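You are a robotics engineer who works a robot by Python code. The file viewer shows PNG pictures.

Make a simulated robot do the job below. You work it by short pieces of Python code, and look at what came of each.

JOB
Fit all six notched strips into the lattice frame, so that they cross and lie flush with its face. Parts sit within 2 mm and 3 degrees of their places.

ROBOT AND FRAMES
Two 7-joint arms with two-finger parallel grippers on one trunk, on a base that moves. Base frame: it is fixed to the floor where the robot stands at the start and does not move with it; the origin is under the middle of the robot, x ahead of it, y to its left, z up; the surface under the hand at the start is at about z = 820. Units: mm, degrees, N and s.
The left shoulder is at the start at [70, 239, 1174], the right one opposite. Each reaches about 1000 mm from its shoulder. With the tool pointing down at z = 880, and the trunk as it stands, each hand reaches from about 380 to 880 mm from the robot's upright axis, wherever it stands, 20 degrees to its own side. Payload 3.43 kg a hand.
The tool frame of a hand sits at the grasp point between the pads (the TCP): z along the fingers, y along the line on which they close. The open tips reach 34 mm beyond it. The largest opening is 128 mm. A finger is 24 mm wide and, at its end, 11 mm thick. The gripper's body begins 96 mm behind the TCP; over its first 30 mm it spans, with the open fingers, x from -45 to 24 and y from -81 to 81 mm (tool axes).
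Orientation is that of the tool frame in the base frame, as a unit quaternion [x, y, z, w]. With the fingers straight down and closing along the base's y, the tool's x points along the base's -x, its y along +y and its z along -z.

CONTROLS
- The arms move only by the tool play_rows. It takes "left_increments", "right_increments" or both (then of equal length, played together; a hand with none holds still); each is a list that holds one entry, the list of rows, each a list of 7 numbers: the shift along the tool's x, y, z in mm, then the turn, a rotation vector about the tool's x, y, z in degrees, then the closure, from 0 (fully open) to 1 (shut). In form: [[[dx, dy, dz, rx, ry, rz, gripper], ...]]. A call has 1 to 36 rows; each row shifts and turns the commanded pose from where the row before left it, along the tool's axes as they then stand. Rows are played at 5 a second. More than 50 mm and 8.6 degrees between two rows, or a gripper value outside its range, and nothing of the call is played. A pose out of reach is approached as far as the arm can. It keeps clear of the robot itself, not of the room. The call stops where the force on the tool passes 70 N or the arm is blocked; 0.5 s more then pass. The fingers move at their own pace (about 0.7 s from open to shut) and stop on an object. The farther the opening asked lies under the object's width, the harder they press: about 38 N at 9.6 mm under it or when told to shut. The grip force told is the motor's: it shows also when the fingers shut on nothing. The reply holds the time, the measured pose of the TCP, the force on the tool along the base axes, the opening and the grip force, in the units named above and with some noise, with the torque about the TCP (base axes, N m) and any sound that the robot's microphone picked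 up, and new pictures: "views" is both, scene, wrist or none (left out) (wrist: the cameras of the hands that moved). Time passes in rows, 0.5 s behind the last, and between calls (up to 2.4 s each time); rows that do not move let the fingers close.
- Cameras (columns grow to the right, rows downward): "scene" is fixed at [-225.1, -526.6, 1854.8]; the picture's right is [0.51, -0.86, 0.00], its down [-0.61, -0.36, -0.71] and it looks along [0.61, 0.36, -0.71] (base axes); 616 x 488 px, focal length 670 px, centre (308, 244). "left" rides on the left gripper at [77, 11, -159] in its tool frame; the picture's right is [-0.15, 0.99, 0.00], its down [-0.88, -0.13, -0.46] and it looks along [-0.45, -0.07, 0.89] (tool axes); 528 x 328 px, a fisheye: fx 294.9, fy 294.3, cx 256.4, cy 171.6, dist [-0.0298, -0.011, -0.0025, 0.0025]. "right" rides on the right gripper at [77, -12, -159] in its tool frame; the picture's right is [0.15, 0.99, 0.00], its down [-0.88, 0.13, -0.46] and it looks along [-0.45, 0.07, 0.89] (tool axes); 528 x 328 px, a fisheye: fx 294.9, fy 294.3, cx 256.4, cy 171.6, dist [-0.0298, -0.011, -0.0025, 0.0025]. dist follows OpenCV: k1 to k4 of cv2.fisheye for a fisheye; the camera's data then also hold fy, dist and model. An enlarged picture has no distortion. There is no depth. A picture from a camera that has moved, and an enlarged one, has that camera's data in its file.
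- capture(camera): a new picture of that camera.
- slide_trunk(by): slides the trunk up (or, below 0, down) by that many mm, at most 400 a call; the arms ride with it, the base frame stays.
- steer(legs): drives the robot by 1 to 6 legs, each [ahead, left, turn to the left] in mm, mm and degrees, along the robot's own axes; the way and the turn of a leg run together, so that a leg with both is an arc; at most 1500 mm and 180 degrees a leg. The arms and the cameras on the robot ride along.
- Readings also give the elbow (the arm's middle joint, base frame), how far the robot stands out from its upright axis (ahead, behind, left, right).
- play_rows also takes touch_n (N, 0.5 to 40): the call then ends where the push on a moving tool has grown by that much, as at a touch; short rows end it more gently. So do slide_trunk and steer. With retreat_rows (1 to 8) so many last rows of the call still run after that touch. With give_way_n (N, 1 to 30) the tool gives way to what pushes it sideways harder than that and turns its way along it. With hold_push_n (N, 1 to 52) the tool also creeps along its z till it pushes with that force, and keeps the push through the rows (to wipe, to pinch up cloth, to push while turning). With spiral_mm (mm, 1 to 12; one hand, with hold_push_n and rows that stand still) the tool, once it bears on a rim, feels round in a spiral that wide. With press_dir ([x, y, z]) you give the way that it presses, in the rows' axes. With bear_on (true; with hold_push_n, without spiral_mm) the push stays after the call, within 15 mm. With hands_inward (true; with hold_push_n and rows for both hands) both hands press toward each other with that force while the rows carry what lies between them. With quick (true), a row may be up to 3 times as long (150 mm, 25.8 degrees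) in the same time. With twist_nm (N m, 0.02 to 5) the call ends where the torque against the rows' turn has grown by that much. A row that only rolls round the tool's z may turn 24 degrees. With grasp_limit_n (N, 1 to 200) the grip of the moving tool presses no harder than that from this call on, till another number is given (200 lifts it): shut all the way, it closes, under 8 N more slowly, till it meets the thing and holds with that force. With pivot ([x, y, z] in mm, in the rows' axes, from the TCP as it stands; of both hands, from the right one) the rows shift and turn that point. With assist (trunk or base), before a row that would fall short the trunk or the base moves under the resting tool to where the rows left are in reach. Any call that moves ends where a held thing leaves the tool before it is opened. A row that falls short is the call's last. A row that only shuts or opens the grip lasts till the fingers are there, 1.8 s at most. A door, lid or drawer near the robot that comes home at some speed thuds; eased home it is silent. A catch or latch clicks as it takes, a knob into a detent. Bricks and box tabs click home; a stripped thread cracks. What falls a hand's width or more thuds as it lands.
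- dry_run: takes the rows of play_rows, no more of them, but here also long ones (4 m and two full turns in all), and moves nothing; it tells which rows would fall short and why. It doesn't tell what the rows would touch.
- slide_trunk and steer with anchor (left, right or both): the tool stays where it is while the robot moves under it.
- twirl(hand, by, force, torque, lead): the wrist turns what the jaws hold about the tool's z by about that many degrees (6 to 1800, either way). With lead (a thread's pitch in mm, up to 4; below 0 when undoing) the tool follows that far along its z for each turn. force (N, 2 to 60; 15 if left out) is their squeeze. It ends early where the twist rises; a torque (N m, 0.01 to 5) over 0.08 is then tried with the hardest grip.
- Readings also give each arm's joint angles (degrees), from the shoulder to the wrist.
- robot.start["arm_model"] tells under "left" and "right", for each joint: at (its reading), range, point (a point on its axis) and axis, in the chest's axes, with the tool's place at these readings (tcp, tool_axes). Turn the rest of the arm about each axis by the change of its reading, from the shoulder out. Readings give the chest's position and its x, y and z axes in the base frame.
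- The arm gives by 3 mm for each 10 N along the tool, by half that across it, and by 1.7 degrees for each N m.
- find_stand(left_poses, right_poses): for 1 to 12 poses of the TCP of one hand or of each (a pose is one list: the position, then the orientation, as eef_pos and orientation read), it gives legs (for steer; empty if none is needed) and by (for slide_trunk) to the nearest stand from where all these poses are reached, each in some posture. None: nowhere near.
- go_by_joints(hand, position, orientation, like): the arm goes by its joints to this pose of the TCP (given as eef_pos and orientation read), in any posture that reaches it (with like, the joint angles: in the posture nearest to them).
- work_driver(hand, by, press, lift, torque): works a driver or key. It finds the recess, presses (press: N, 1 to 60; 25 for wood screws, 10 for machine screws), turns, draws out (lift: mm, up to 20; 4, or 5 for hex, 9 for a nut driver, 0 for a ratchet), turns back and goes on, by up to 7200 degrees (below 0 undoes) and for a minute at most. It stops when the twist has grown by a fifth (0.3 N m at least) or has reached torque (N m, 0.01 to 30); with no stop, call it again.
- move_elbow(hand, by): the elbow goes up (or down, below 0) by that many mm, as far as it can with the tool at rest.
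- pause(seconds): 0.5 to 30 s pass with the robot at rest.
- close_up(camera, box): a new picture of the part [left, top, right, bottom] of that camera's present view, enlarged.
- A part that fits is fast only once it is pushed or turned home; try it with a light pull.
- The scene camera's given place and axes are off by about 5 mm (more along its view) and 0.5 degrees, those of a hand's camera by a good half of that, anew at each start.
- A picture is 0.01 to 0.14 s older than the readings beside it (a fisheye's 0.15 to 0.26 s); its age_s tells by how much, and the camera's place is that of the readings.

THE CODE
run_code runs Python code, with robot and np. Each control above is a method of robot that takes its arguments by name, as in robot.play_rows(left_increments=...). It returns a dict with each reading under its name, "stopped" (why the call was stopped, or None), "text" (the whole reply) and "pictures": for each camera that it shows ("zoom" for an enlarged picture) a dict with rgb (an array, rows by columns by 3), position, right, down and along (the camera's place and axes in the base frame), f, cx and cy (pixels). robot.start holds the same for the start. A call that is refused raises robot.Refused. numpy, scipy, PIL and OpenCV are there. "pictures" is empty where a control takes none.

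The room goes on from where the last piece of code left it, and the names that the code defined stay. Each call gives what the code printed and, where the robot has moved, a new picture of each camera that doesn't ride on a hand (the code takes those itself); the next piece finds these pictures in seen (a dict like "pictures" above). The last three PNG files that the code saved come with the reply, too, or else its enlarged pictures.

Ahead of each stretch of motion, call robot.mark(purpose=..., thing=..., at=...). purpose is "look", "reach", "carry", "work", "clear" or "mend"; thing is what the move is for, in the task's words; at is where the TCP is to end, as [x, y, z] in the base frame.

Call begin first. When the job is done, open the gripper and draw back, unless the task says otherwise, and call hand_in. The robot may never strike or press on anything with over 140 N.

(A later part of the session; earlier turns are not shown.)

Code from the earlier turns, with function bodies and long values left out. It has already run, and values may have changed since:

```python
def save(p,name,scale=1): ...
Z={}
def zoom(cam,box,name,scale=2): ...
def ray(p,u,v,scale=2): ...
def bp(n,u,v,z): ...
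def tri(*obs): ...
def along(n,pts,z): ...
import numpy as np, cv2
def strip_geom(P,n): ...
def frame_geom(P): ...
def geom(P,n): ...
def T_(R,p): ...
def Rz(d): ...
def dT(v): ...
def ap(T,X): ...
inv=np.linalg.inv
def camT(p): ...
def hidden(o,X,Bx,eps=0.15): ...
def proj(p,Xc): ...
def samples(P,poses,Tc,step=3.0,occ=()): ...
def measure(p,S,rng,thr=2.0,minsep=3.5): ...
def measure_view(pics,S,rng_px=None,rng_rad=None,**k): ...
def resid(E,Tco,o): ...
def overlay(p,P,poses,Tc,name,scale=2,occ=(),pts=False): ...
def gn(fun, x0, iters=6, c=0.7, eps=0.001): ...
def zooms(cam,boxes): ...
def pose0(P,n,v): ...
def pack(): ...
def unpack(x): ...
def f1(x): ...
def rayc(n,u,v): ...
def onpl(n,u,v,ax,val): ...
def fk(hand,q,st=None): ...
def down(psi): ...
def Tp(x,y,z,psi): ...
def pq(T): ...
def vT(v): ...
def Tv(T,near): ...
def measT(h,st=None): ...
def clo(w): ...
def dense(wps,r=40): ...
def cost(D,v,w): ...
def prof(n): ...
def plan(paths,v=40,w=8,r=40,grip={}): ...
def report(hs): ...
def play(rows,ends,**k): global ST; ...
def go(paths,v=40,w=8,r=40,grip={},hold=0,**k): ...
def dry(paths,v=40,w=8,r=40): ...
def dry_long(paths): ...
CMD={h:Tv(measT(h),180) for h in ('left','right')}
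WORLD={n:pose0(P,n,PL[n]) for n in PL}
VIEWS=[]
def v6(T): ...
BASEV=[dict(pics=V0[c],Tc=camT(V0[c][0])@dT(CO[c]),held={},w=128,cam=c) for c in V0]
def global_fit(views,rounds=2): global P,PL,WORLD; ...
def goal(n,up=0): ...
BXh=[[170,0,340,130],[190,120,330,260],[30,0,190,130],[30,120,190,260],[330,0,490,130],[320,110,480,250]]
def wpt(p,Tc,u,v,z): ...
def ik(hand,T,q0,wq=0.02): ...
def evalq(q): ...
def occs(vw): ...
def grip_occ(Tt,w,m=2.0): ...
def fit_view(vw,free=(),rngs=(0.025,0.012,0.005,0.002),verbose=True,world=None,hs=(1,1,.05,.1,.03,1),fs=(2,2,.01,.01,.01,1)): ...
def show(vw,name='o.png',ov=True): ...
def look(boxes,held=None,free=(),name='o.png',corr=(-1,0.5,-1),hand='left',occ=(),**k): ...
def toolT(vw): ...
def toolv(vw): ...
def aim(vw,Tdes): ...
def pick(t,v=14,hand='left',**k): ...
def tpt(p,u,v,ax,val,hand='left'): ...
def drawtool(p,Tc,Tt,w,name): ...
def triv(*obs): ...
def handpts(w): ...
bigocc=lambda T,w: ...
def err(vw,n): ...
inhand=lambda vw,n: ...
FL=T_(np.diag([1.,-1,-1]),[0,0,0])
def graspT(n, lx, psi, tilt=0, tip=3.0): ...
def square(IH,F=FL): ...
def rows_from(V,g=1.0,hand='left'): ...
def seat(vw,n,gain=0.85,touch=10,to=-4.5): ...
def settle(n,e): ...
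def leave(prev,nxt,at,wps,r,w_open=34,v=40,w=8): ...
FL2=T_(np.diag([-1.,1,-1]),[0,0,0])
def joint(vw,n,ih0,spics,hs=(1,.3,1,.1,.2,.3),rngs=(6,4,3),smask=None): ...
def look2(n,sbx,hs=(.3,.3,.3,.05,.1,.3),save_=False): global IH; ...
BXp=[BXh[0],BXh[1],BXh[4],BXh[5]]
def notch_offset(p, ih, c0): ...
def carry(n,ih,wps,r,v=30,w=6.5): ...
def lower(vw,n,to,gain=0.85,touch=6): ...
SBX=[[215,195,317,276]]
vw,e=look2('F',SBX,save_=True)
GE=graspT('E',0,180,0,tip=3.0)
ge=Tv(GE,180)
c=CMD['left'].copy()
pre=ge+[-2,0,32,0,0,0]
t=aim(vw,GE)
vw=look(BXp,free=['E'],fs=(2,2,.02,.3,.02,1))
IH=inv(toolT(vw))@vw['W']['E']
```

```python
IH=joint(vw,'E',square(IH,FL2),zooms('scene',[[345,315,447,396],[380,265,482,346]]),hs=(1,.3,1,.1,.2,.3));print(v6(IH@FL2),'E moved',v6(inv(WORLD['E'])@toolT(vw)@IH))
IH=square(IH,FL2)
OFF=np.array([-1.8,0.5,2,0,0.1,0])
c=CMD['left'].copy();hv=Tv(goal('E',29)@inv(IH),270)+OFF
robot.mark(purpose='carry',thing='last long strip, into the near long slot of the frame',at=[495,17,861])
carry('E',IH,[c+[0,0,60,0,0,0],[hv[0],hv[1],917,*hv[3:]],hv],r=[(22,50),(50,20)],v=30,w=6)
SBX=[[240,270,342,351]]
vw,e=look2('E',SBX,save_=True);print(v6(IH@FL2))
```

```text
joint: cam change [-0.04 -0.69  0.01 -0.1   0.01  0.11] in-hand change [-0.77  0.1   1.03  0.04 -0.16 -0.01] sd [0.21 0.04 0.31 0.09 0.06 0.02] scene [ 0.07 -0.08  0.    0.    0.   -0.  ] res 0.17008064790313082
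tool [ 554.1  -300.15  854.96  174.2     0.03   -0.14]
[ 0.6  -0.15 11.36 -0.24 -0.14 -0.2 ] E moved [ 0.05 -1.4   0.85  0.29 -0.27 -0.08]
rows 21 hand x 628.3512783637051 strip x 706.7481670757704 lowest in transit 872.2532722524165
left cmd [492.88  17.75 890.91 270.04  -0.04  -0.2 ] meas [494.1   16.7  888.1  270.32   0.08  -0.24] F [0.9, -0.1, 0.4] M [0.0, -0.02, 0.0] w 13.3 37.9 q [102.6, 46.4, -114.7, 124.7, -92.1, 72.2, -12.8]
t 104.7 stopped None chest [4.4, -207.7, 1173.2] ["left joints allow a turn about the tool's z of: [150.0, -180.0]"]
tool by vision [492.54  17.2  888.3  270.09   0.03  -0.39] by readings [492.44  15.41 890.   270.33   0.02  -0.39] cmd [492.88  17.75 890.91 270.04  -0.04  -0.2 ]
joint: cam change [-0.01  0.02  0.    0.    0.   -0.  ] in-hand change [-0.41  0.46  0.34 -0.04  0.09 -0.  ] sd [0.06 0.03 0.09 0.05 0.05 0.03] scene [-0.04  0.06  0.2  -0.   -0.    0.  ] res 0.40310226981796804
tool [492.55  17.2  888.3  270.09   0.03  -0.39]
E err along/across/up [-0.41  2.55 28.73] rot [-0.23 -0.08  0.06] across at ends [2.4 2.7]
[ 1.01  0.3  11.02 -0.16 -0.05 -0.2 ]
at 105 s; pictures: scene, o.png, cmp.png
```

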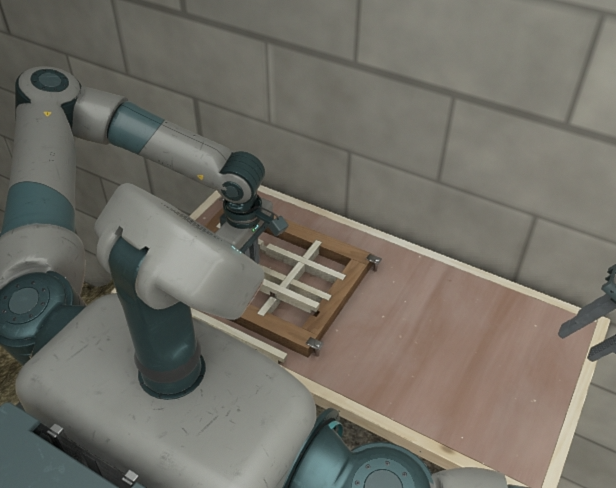

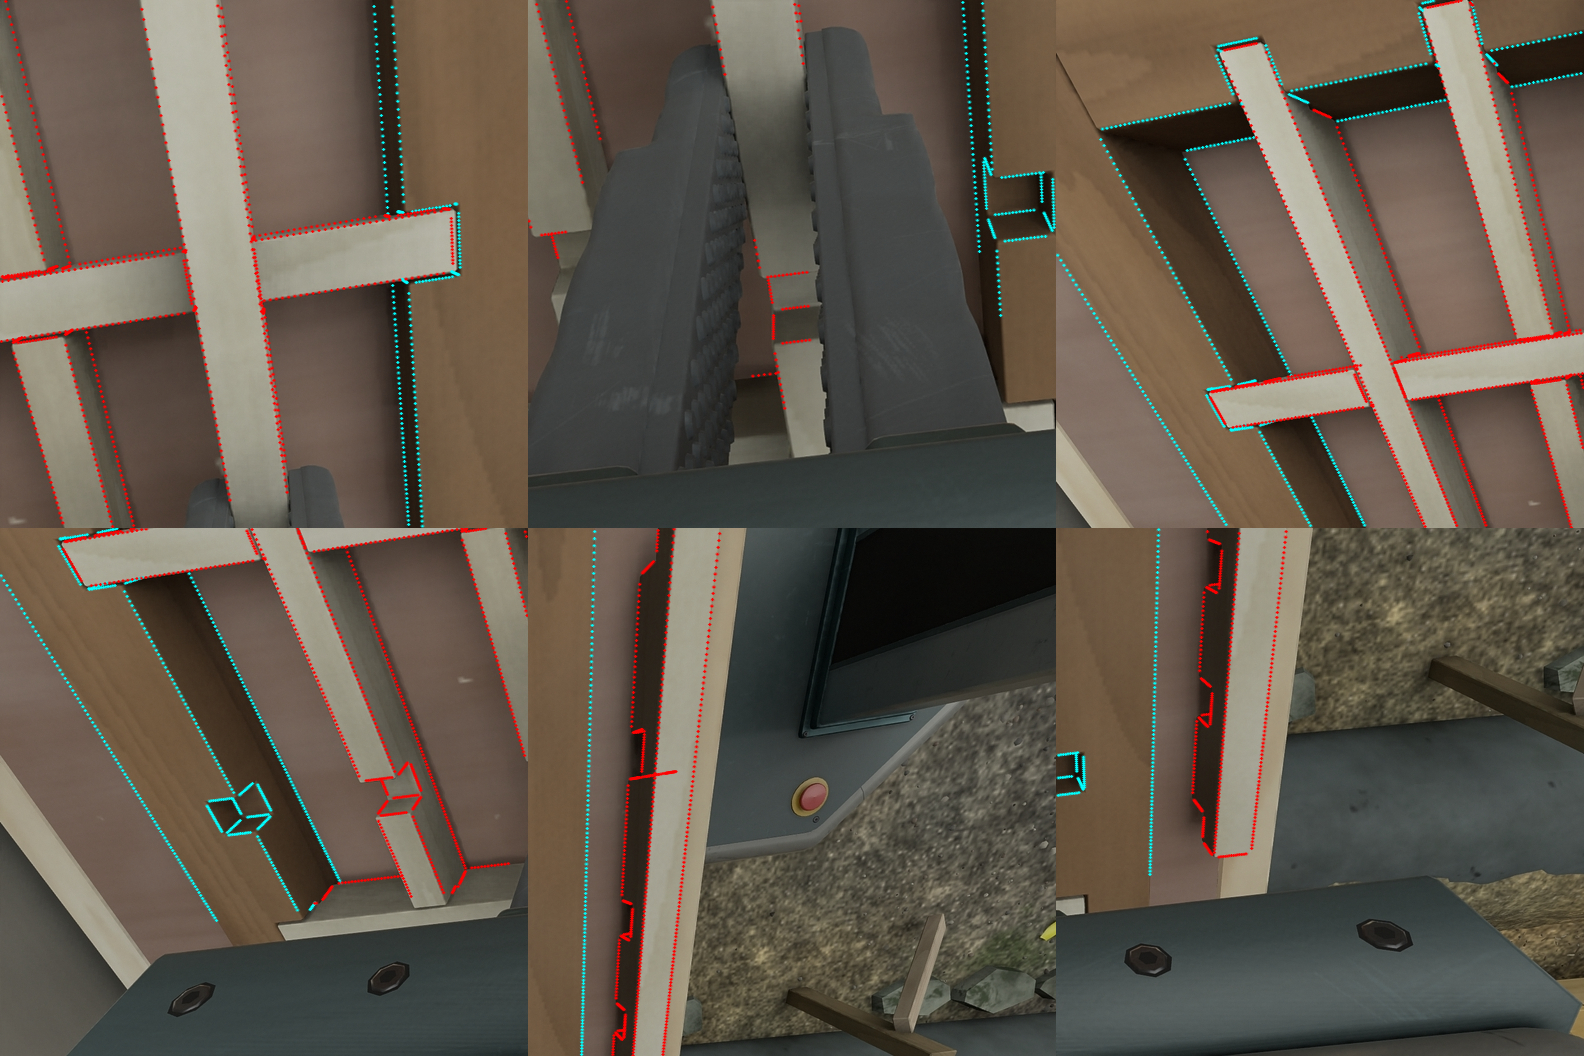

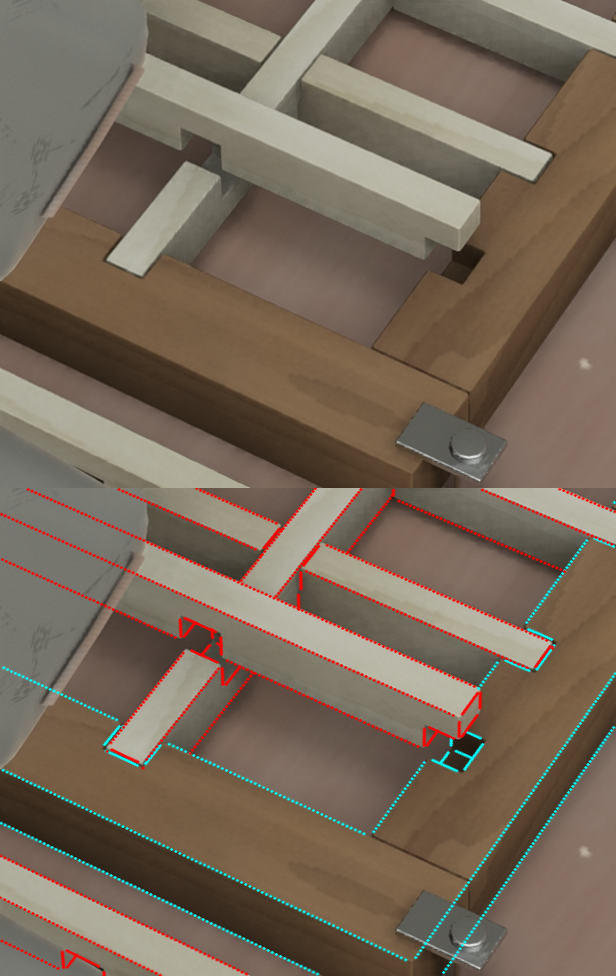

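```python
lower(vw,'E',15,gain=0.95)
vw,e=look2('E',SBX)
```

```text
delta [  2.59   0.44 -13.73  -0.05  -0.08   0.23]
left cmd [495.34  18.16 877.18 269.99  -0.12   0.02] meas [497.8   15.9  874.6  270.32   0.08  -0.24] F [0.4, 0.0, 0.3] M [0.01, -0.01, 0.03] w 13.3 38.0 q [101.0, 46.1, -115.1, 123.7, -93.6, 71.4, -13.0]
t 106.5 stopped None chest [4.4, -207.7, 1173.2] ["left joints allow a turn about the tool's z of: [150.0, -180.0]"]
tool by vision [496.66  17.61 874.77 270.1    0.1   -0.4 ] by readings [497.33  17.41 875.01 270.37  -0.13  -0.45] cmd [495.34  18.16 877.18 269.99  -0.12   0.02]
joint: cam change [ 0.03 -0.    0.01  0.   -0.01 -0.01] in-hand change [ 0.24 -0.05 -0.53 -0.02 -0.04 -0.01] sd [0.06 0.03 0.09 0.05 0.05 0.03] scene [-0.04  0.06  0.21 -0.   -0.    0.  ] res 0.4741558319890088
tool [496.65  17.61 874.75 270.1    0.1   -0.41]
E err along/across/up [ 0.24 -1.61 14.65] rot [-0.27 -0.19  0.05] across at ends [-1.76 -1.46]
at 107 s; pictures: scene, cmp.png
```

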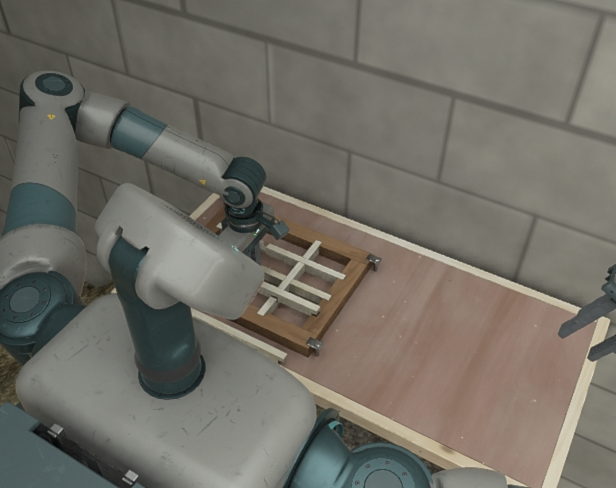

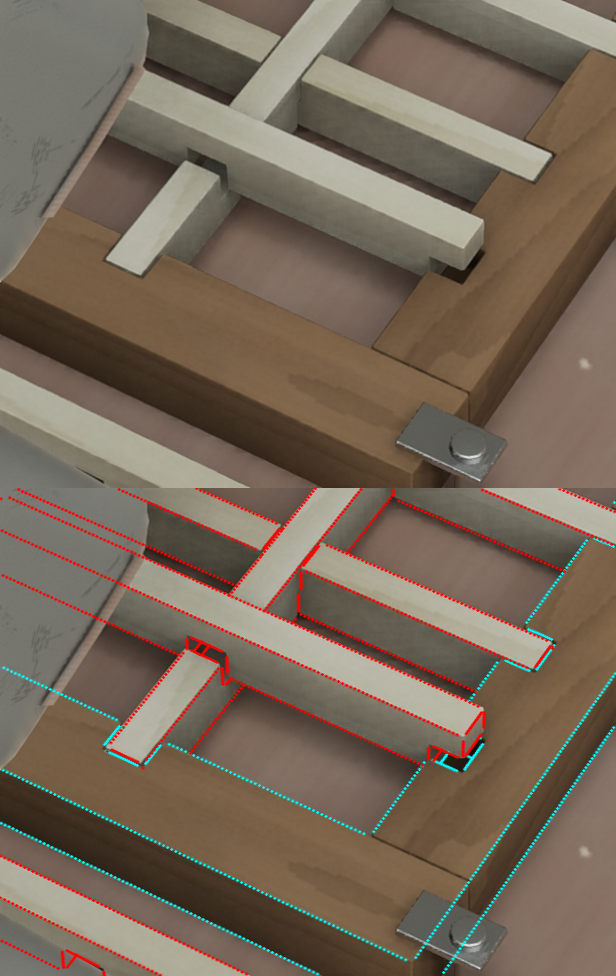

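```python
robot.mark(purpose='work',thing='last long strip: press it home',at=[495,17,860])
seat(vw,'E',gain=0.72)
vw,e=look2('E',SBX,save_=True)
```

```text
delta [ -1.55  -0.21 -19.16  -0.05  -0.19   0.26]
left cmd [495.8   17.4  860.8  270.32  -0.24   0.24] meas [495.8   17.4  860.8  270.32  -0.24   0.24] F [-2.8, 0.1, 2.2] M [0.07, 0.03, 0.04] w 13.3 38.2 q [99.2, 45.9, -115.3, 122.9, -94.7, 70.7, -13.2]
t 109.3 stopped stopped in row 11 (left hand): the force on the tool changed by as much as was asked; the commanded pose now lies on the row's line, as far along as the tool got chest [3.3, -208.7, 1174.0] ["left joints allow a turn about the tool's z of: [160.0, -180.0]", "stopped in row 11 (left hand): the force on the tool changed by as much as was asked; the commanded pose now lies on the row's line, as far along as the tool got"]
tool by vision [495.55  17.32 859.68 270.12  -0.06   0.17] by readings [496.9   16.36 860.66 270.34  -0.26  -0.02] cmd [495.8   17.4  860.8  270.32  -0.24   0.24]
joint: cam change [-0.    0.01 -0.    0.    0.   -0.  ] in-hand change [-0.15  0.01  0.36 -0.02  0.06 -0.06] sd [0.1  0.03 0.11 0.05 0.06 0.03] scene [ 0.03  0.1   0.22 -0.01  0.    0.  ] res 0.43037111539283013
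tool [495.55  17.32 859.68 270.13  -0.06   0.17]
E err along/across/up [-0.22 -0.38 -0.06] rot [0.29 0.02 0.02] across at ends [-0.43 -0.33]
at 109 s; pictures: scene, o.png, cmp.png
```

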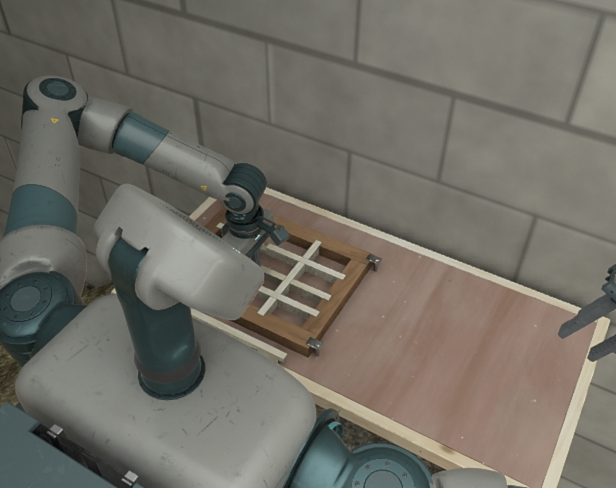

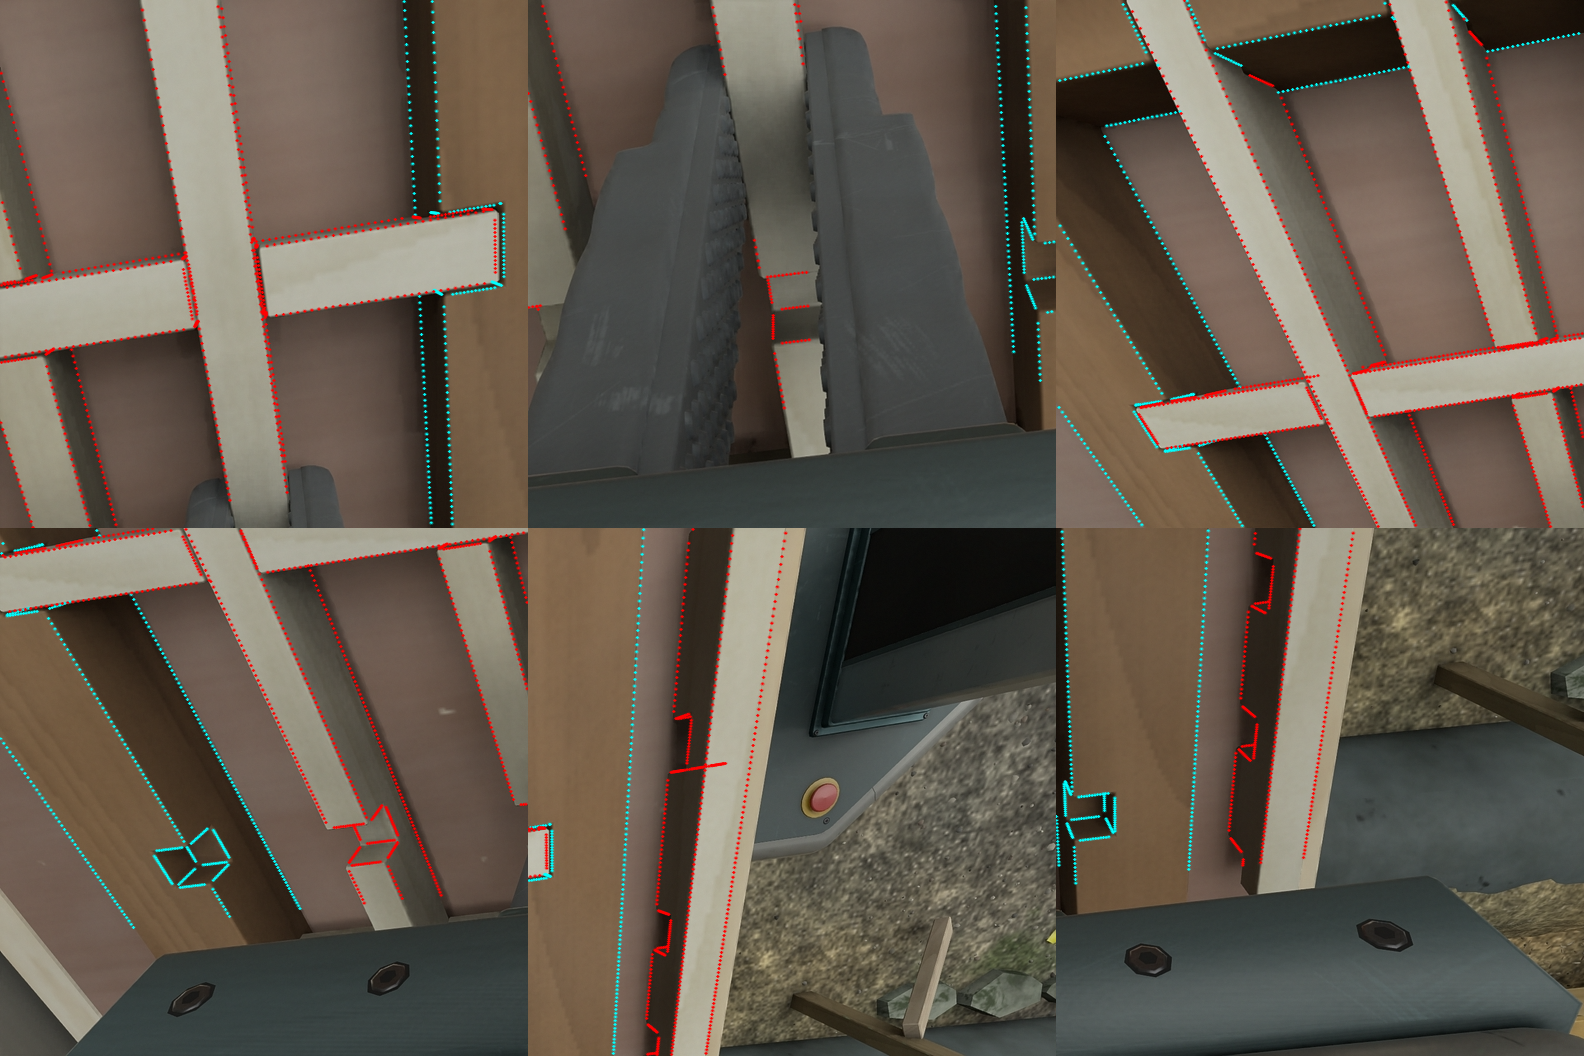

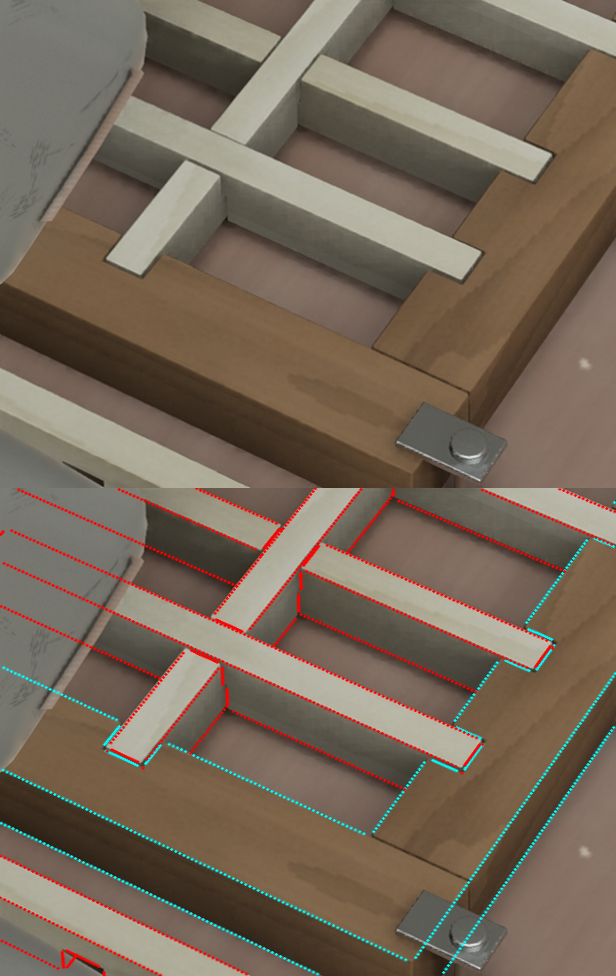

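```python
settle('E',e)
vF=[v for v in VIEWS if v.get('cam')=='left' and abs(v['cmd'][1]+358.88)<.1][0];vE=[v for v in VIEWS if v.get('cam')=='left' and abs(v['cmd'][1]+298.84)<.1][0]
print('knot',triv((Z['lB'],BASEV[1]['Tc'],83.8,178.8),(vF['pics'][2],vF['Tc'],285,93),(vE['pics'][2],vE['Tc'],70,77)))
print('speck on table',triv((Z['lB'],BASEV[1]['Tc'],94.3,223.5),(vF['pics'][2],vF['Tc'],294.5,218.5),(vE['pics'][2],vE['Tc'],105.5,204.5)))
GC=graspT('C',16,270,0,tip=5.5);gc=Tv(GC,270);print(gc)
c=CMD['left'].copy();pre=gc+[-1,0,33,0,0,0]
leave('last long strip','last short strip, by the near edge',gc,[c+[0,0,56,0,0,0],pre+[0,0,24,0,0,0],pre],r=[(22,40),(40,20)],w_open=30,v=32)
vw=look(BXh[:4])
```

```text
knot (array([ 372.  , -458.35,  818.16]), [0.2, 0.24, 0.34])
speck on table (array([ 406.98, -469.89,  820.86]), [0.25, 0.12, 0.31])
[383.32 -34.25 859.09 270.26   0.     0.  ]
rows 10 hand x 561.6536782983151
to right hand 415.826993138799
left cmd [382.32 -34.25 892.09 270.26   0.     0.  ] meas [382.7  -35.   891.4  270.49   0.     0.  ] F [-0.6, -0.7, 0.1] M [0.0, 0.01, 0.0] w 30.1 0.0 q [101.1, 40.7, -113.4, 142.6, -97.8, 73.5, 11.8]
t 112.5 stopped None chest [3.8, -207.9, 1173.6] ["left joints allow a turn about the tool's z of: [180.0, -160.0]"]
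fit fr:580/0.36 A:324/0.17 C:116/0.10 B:325/0.93 D:356/0.41 E:339/0.16  sd [0.07 0.1  0.07 0.02 0.02 0.01] change []
tool by vision [381.76 -33.51 889.75 270.13   0.05  -0.26] by readings [383.38 -34.   890.36 270.4   -0.21  -0.19] cmd [382.32 -34.25 892.09 270.26   0.     0.  ]
at 112 s; pictures: scene, o.png
```

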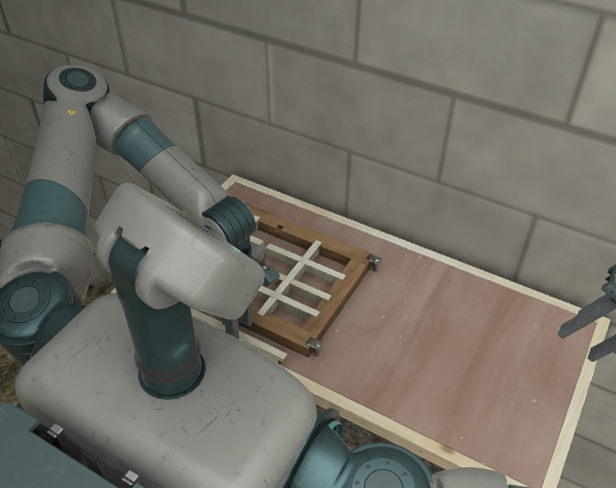

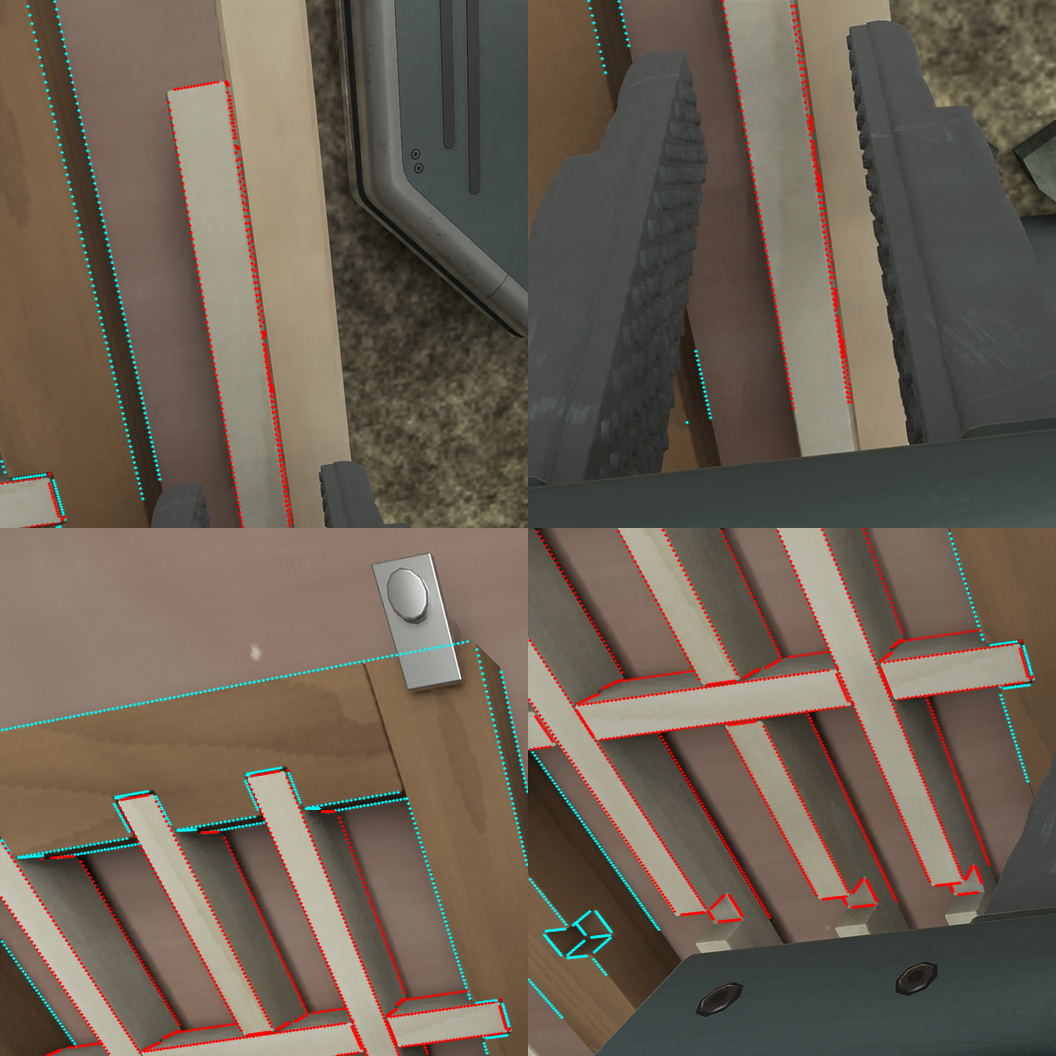

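```python
GC=graspT('C',16,270,0,tip=4.0)
t=aim(vw,GC);t[3:]=CMD['left'][3:]+0.5*(t[3:]-CMD['left'][3:]);t[:2]=CMD['left'][:2]+0.75*(t[:2]-CMD['left'][:2])
pick([t],v=12)
vw=look(BXh[:4],free=['C'],fs=(2,2,.02,.3,.02,1))
IH=inv(toolT(vw))@vw['W']['C'];print(v6(IH@FL))
```

```text
delta [  1.56  -0.74 -32.16   0.13  -0.05   0.26]
left cmd [383.49 -34.81 859.92 270.32  -0.03   0.13] meas [384.6  -35.7  859.4  270.49   0.16   0.16] F [-0.1, 0.1, 0.9] M [-0.06, -0.02, -0.04] w 13.3 38.1 q [96.8, 40.1, -115.1, 141.2, -103.2, 73.0, 12.4]
t 114.9 stopped None chest [3.7, -208.0, 1173.6] ["left joints allow a turn about the tool's z of: [190.0, -160.0]"]
fit fr:454/0.23 C:86/0.08 A:204/0.23 B:124/1.19 D:281/0.50 E:298/0.27  sd [0.08 0.12 0.09 0.03 0.03 0.02 0.07 0.04 0.02 0.3  0.02 0.03] change [-0.    0.06  0.    0.   -0.   -0.03]
tool by vision [383.8  -34.29 857.47 270.12  -0.06  -0.09] by readings [385.26 -36.21 859.57 270.47  -0.18  -0.03] cmd [383.49 -34.81 859.92 270.32  -0.03   0.13]
[-16.06   0.48  14.7   -0.09  -0.06  -0.11]
at 115 s; pictures: scene, o.png
```

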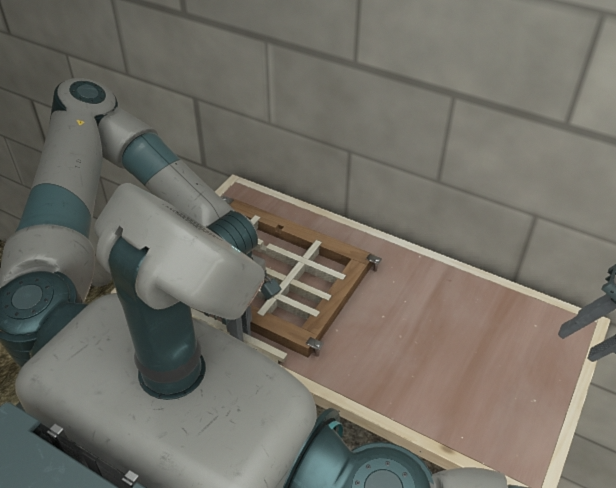

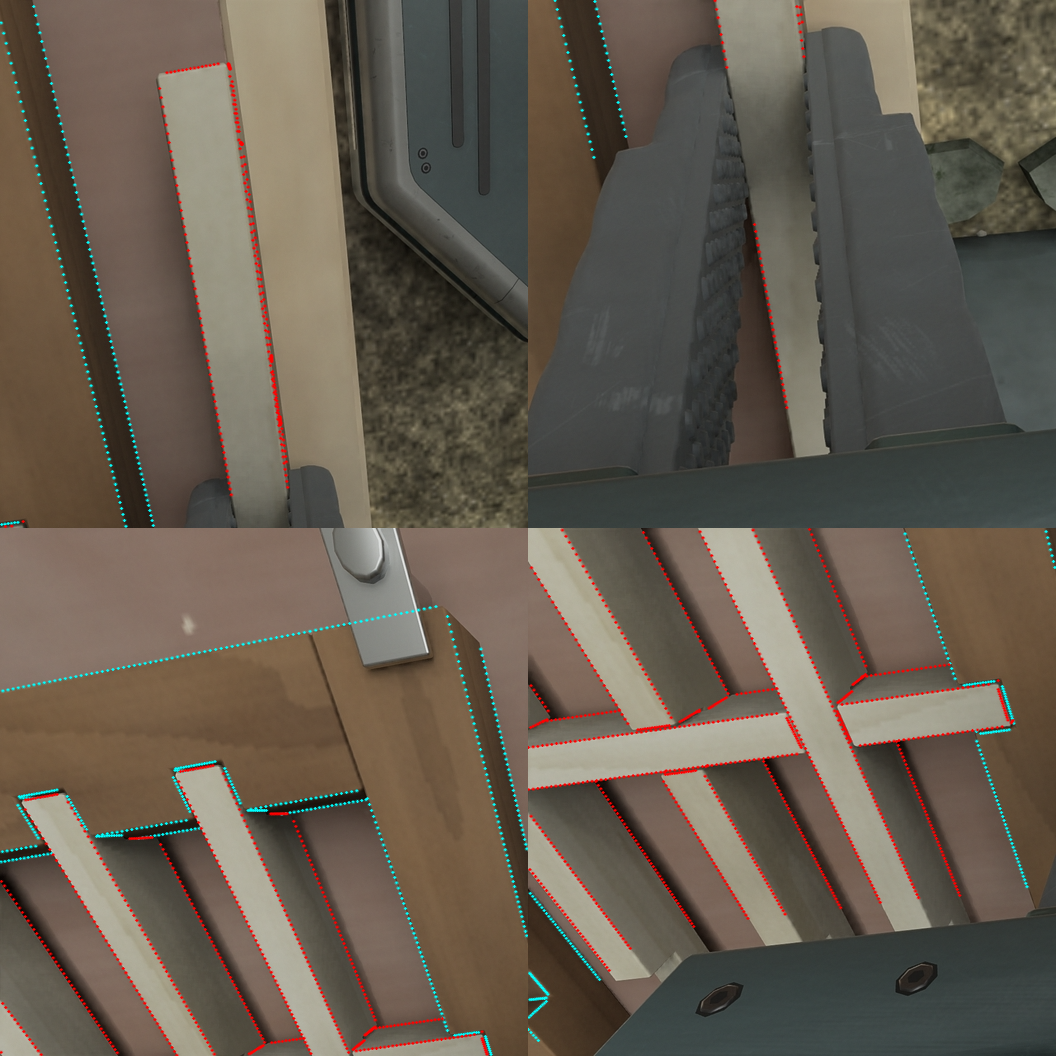

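```python
IH=square(IH,FL)
OFF=np.array([0.2,-0.2,2,0.4,0,0])
c=CMD['left'].copy();hv=Tv(goal('C',28)@inv(IH),360)+OFF
robot.mark(purpose='carry',thing='last short strip, into the middle short slot of the frame',at=[571,52,863])
carry('C',IH,[c+[1,0,58,0,0,0],[hv[0],hv[1],918,*hv[3:]],hv],r=[(20,40),(40,20)],v=30,w=6)
SBX=[[225,205,345,300]]
vw,e=look2('C',SBX,save_=True);print(v6(IH@FL))
v2=dict(vw);v2['held']=dict(vw['held']);fit_view(v2,free=['D','B','E','A','F'],fs=(1,1,.3,.3,.05,.3),rngs=(0.004,0.003),verbose=False)
for n in 'DBEAF': print(n,v6(inv(goal(n))@v2['W'][n]))
err(v2,'C')
```

```text
rows 20 hand x 676.1257916604394 strip x 670.7316486573636 lowest in transit 871.5189194701994
left cmd [570.97  52.14 893.27 360.53   0.2   -0.06] meas [572.    51.4  893.1  360.69   0.57  -0.34] F [0.3, -0.6, -0.1] M [-0.03, -0.03, -0.02] w 13.3 38.0 q [101.4, 46.2, -113.0, 110.0, -88.2, 73.6, 62.7]
t 119.6 stopped None chest [3.6, -207.6, 1172.8] ["left joints allow a turn about the tool's z of: [230.0, -110.0]"]
tool by vision [570.04  51.85 890.73 360.46   0.52  -0.41] by readings [571.41  51.88 892.87 360.65   0.63  -0.34] cmd [570.97  52.14 893.27 360.53   0.2   -0.06]
joint: cam change [ 0.05 -0.04 -0.   -0.01 -0.01 -0.  ] in-hand change [-0.1   0.13 -1.23 -0.01  0.13 -0.03] sd [0.06 0.04 0.14 0.05 0.08 0.03] scene [ 0.07  0.21 -0.06 -0.01  0.   -0.  ] res 0.3942950970902056
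tool [570.05  51.82 890.73 360.46   0.53  -0.4 ]
C err along/across/up [-0.73 -0.38 26.13] rot [ 0.32 -0.22  0.3 ] across at ends [-0.98  0.22]
[-16.16   0.35  15.93  -0.21  -0.19  -0.08]
D [ 0.3  -0.03 -0.17 -0.57  0.04 -0.1 ]
B [ 0.34 -0.1   0.1  -0.63  0.03 -0.06]
E [-0.03 -0.37 -0.29 -0.35  0.03 -0.06]
A [ 0.21  0.07 -0.43  0.25 -0.   -0.07]
F [ 0.59  0.62 -0.64 -0.27  0.    0.12]
C err along/across/up [-0.46 -0.02 26.24] rot [ 0.22 -0.12  0.24] across at ends [-0.52  0.47]
at 120 s; pictures: scene, o.png, cmp.png
```

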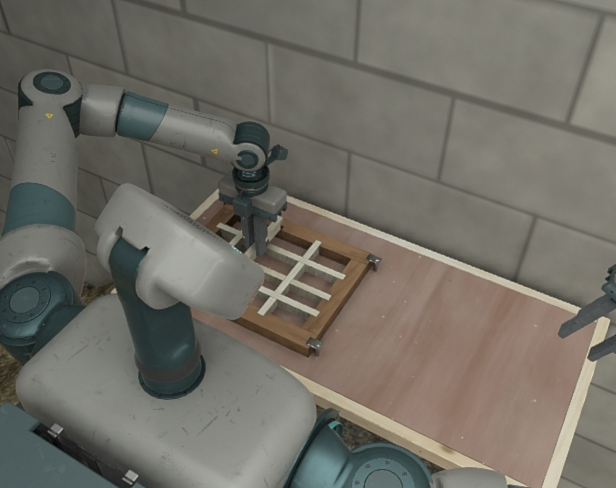

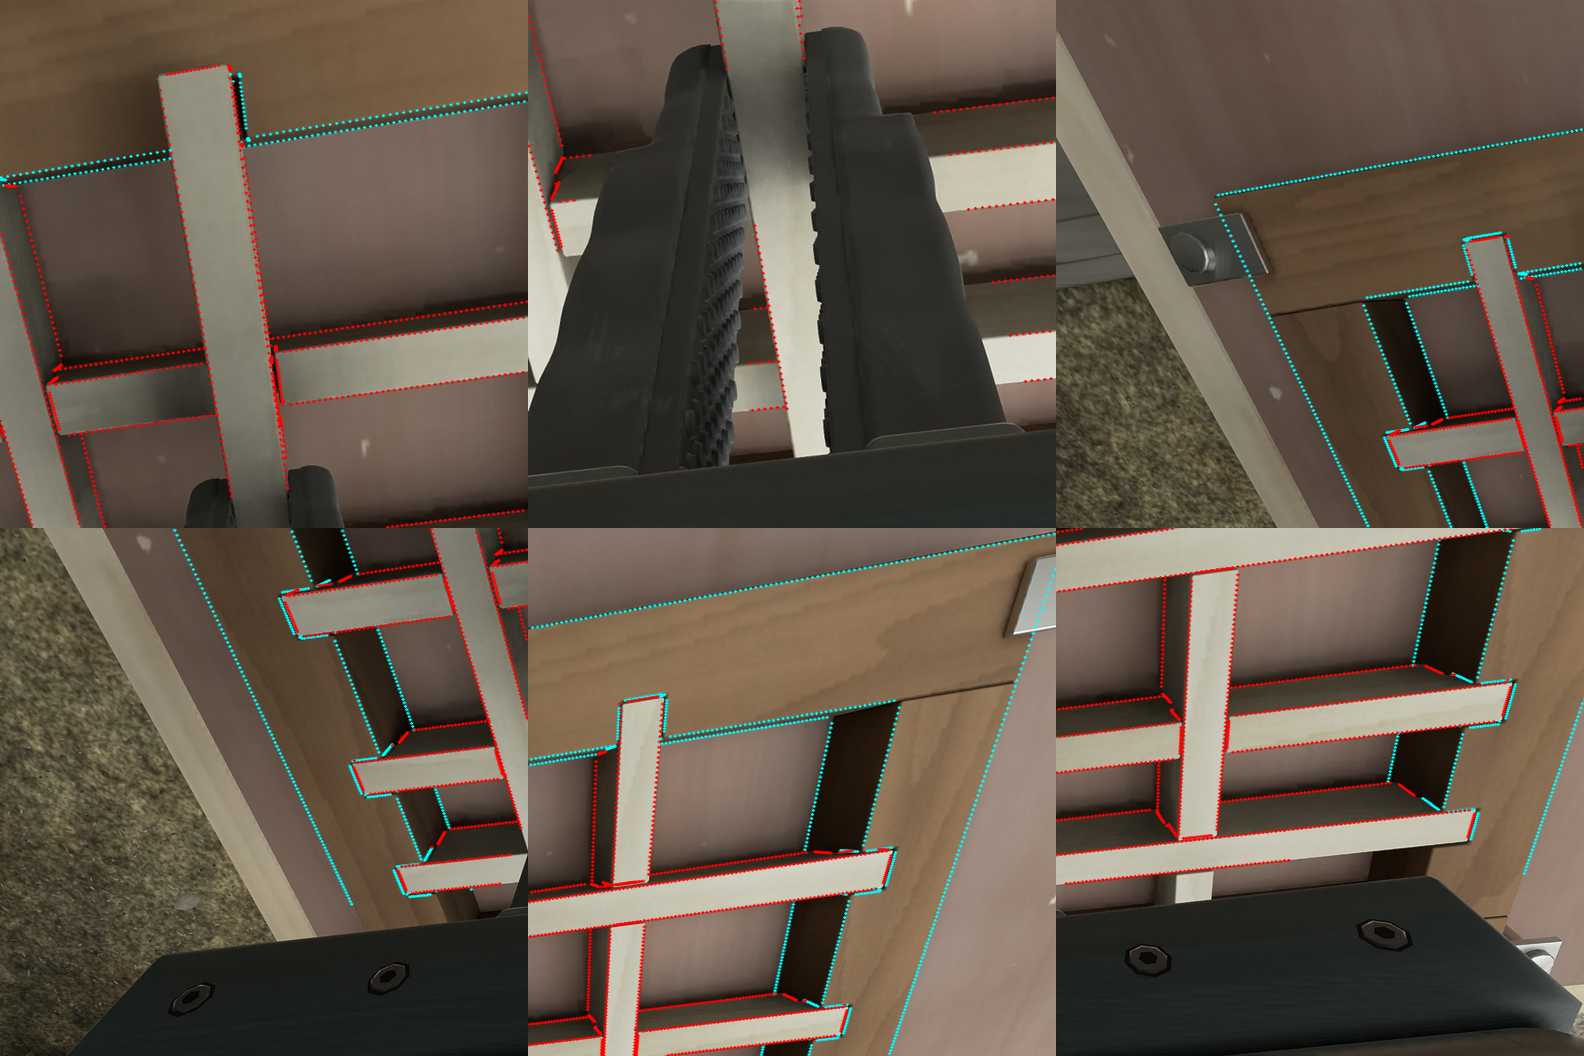

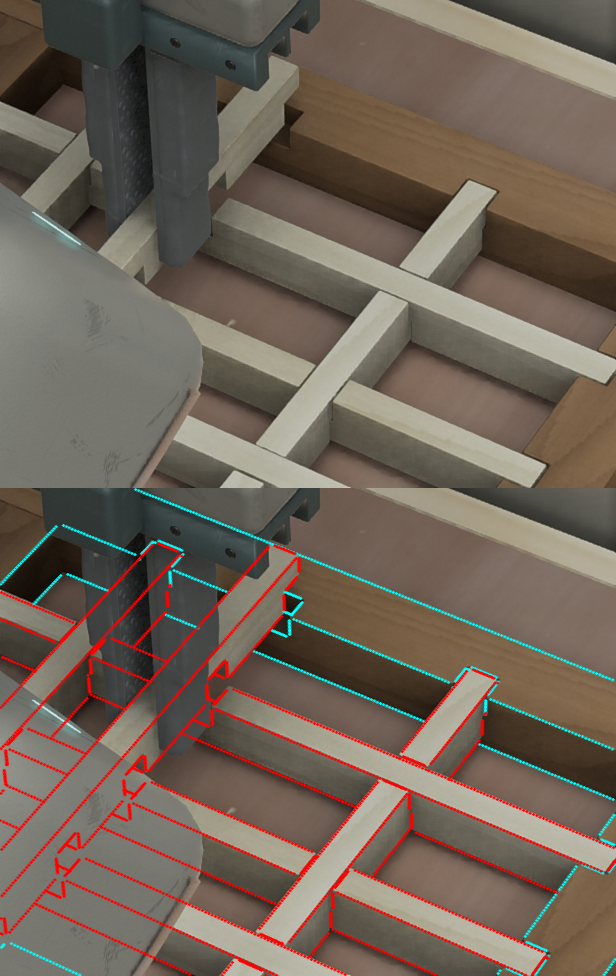

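```python
for n in 'DBEAF': WORLD[n]=v2['W'][n]
lower(v2,'C',15,gain=0.8)
vw,e=look2('C',SBX)
```

```text
delta [  0.49   0.02 -11.27  -0.24  -0.23   0.12]
left cmd [571.36  52.16 882.   360.34   0.02   0.03] meas [572.5   52.4  881.6  360.57   0.11   0.23] F [0.4, 0.5, -0.6] M [-0.03, 0.0, -0.01] w 13.3 38.4 q [101.6, 45.8, -114.7, 109.3, -87.7, 72.2, 62.1]
t 121.2 stopped None chest [4.6, -207.5, 1171.5] ["left joints allow a turn about the tool's z of: [230.0, -110.0]"]
tool by vision [570.78  52.52 880.81 360.36   0.23   0.18] by readings [571.73  52.67 882.07 360.54   0.47   0.13] cmd [571.36  52.16 882.   360.34   0.02   0.03]
joint: cam change [ 0.02 -0.   -0.   -0.   -0.   -0.  ] in-hand change [ 0.09  0.09 -0.6  -0.    0.01  0.01] sd [0.05 0.04 0.15 0.05 0.08 0.03] scene [ 0.1   0.09 -0.08 -0.    0.   -0.  ] res 0.17537697785299594
tool [570.78  52.51 880.81 360.36   0.23   0.18]
C err along/across/up [-0.07  0.34 15.78] rot [0.02 0.38 0.21] across at ends [-0.08  0.76]
at 121 s; pictures: scene, cmp.png
```

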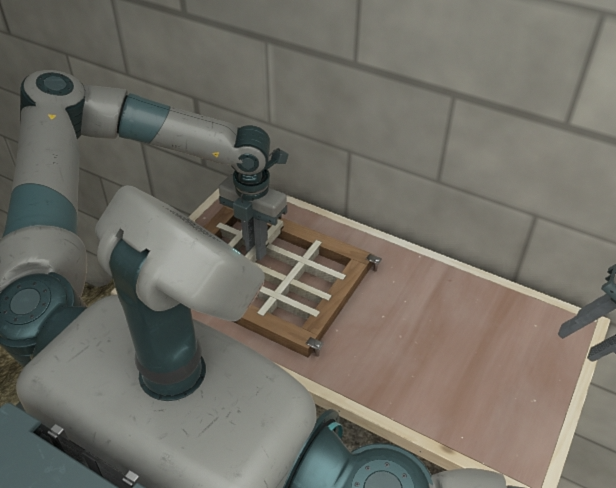

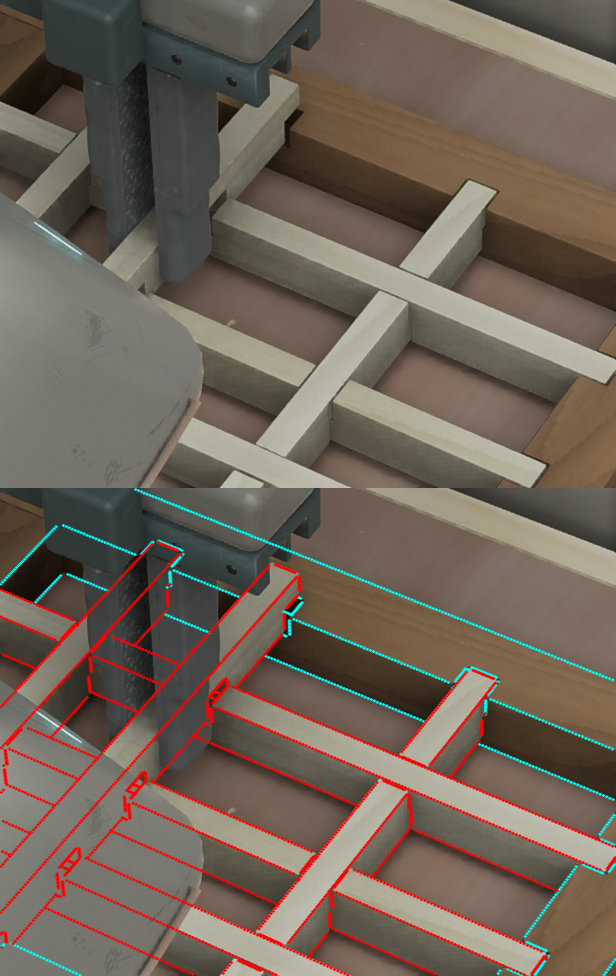

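```python
robot.mark(purpose='work',thing='last short strip: press it home',at=[571,52,864])
seat(vw,'C',gain=0.65,to=-5.5)
vw,e=look2('C',SBX,save_=True)
```

```text
delta [ -0.04  -0.39 -21.17  -0.21  -0.02  -0.38]
left cmd [572.7   52.3  865.7  360.34   0.11   0.  ] meas [572.7   52.3  865.7  360.34   0.11   0.  ] F [-1.0, -0.1, 2.0] M [0.0, 0.02, 0.03] w 13.3 38.3 q [99.8, 45.7, -114.8, 108.9, -89.4, 71.0, 62.0]
t 123.9 stopped stopped in row 11 (left hand): the force on the tool changed by as much as was asked; the commanded pose now lies on the row's line, as far along as the tool got chest [4.4, -207.6, 1171.4] ["left joints allow a turn about the tool's z of: [230.0, -110.0]", "stopped in row 11 (left hand): the force on the tool changed by as much as was asked; the commanded pose now lies on the row's line, as far along as the tool got"]
tool by vision [571.35  52.21 864.45 359.96   0.14  -0.04] by readings [572.98  53.03 865.3  360.2    0.25  -0.12] cmd [572.7   52.3  865.7  360.34   0.11   0.  ]
joint: cam change [ 0.01  0.   -0.    0.   -0.    0.  ] in-hand change [-0.05  0.05  0.08 -0.   -0.04  0.01] sd [0.06 0.04 0.19 0.05 0.09 0.04] scene [ 0.11  0.09 -0.06 -0.    0.   -0.  ] res 0.1943888669084189
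tool [571.35  52.21 864.45 359.96   0.14  -0.04]
C err along/across/up [ 0.52  0.18 -0.56] rot [-0.07  0.12 -0.18] across at ends [ 0.54 -0.19]
at 124 s; pictures: scene, o.png, cmp.png
```

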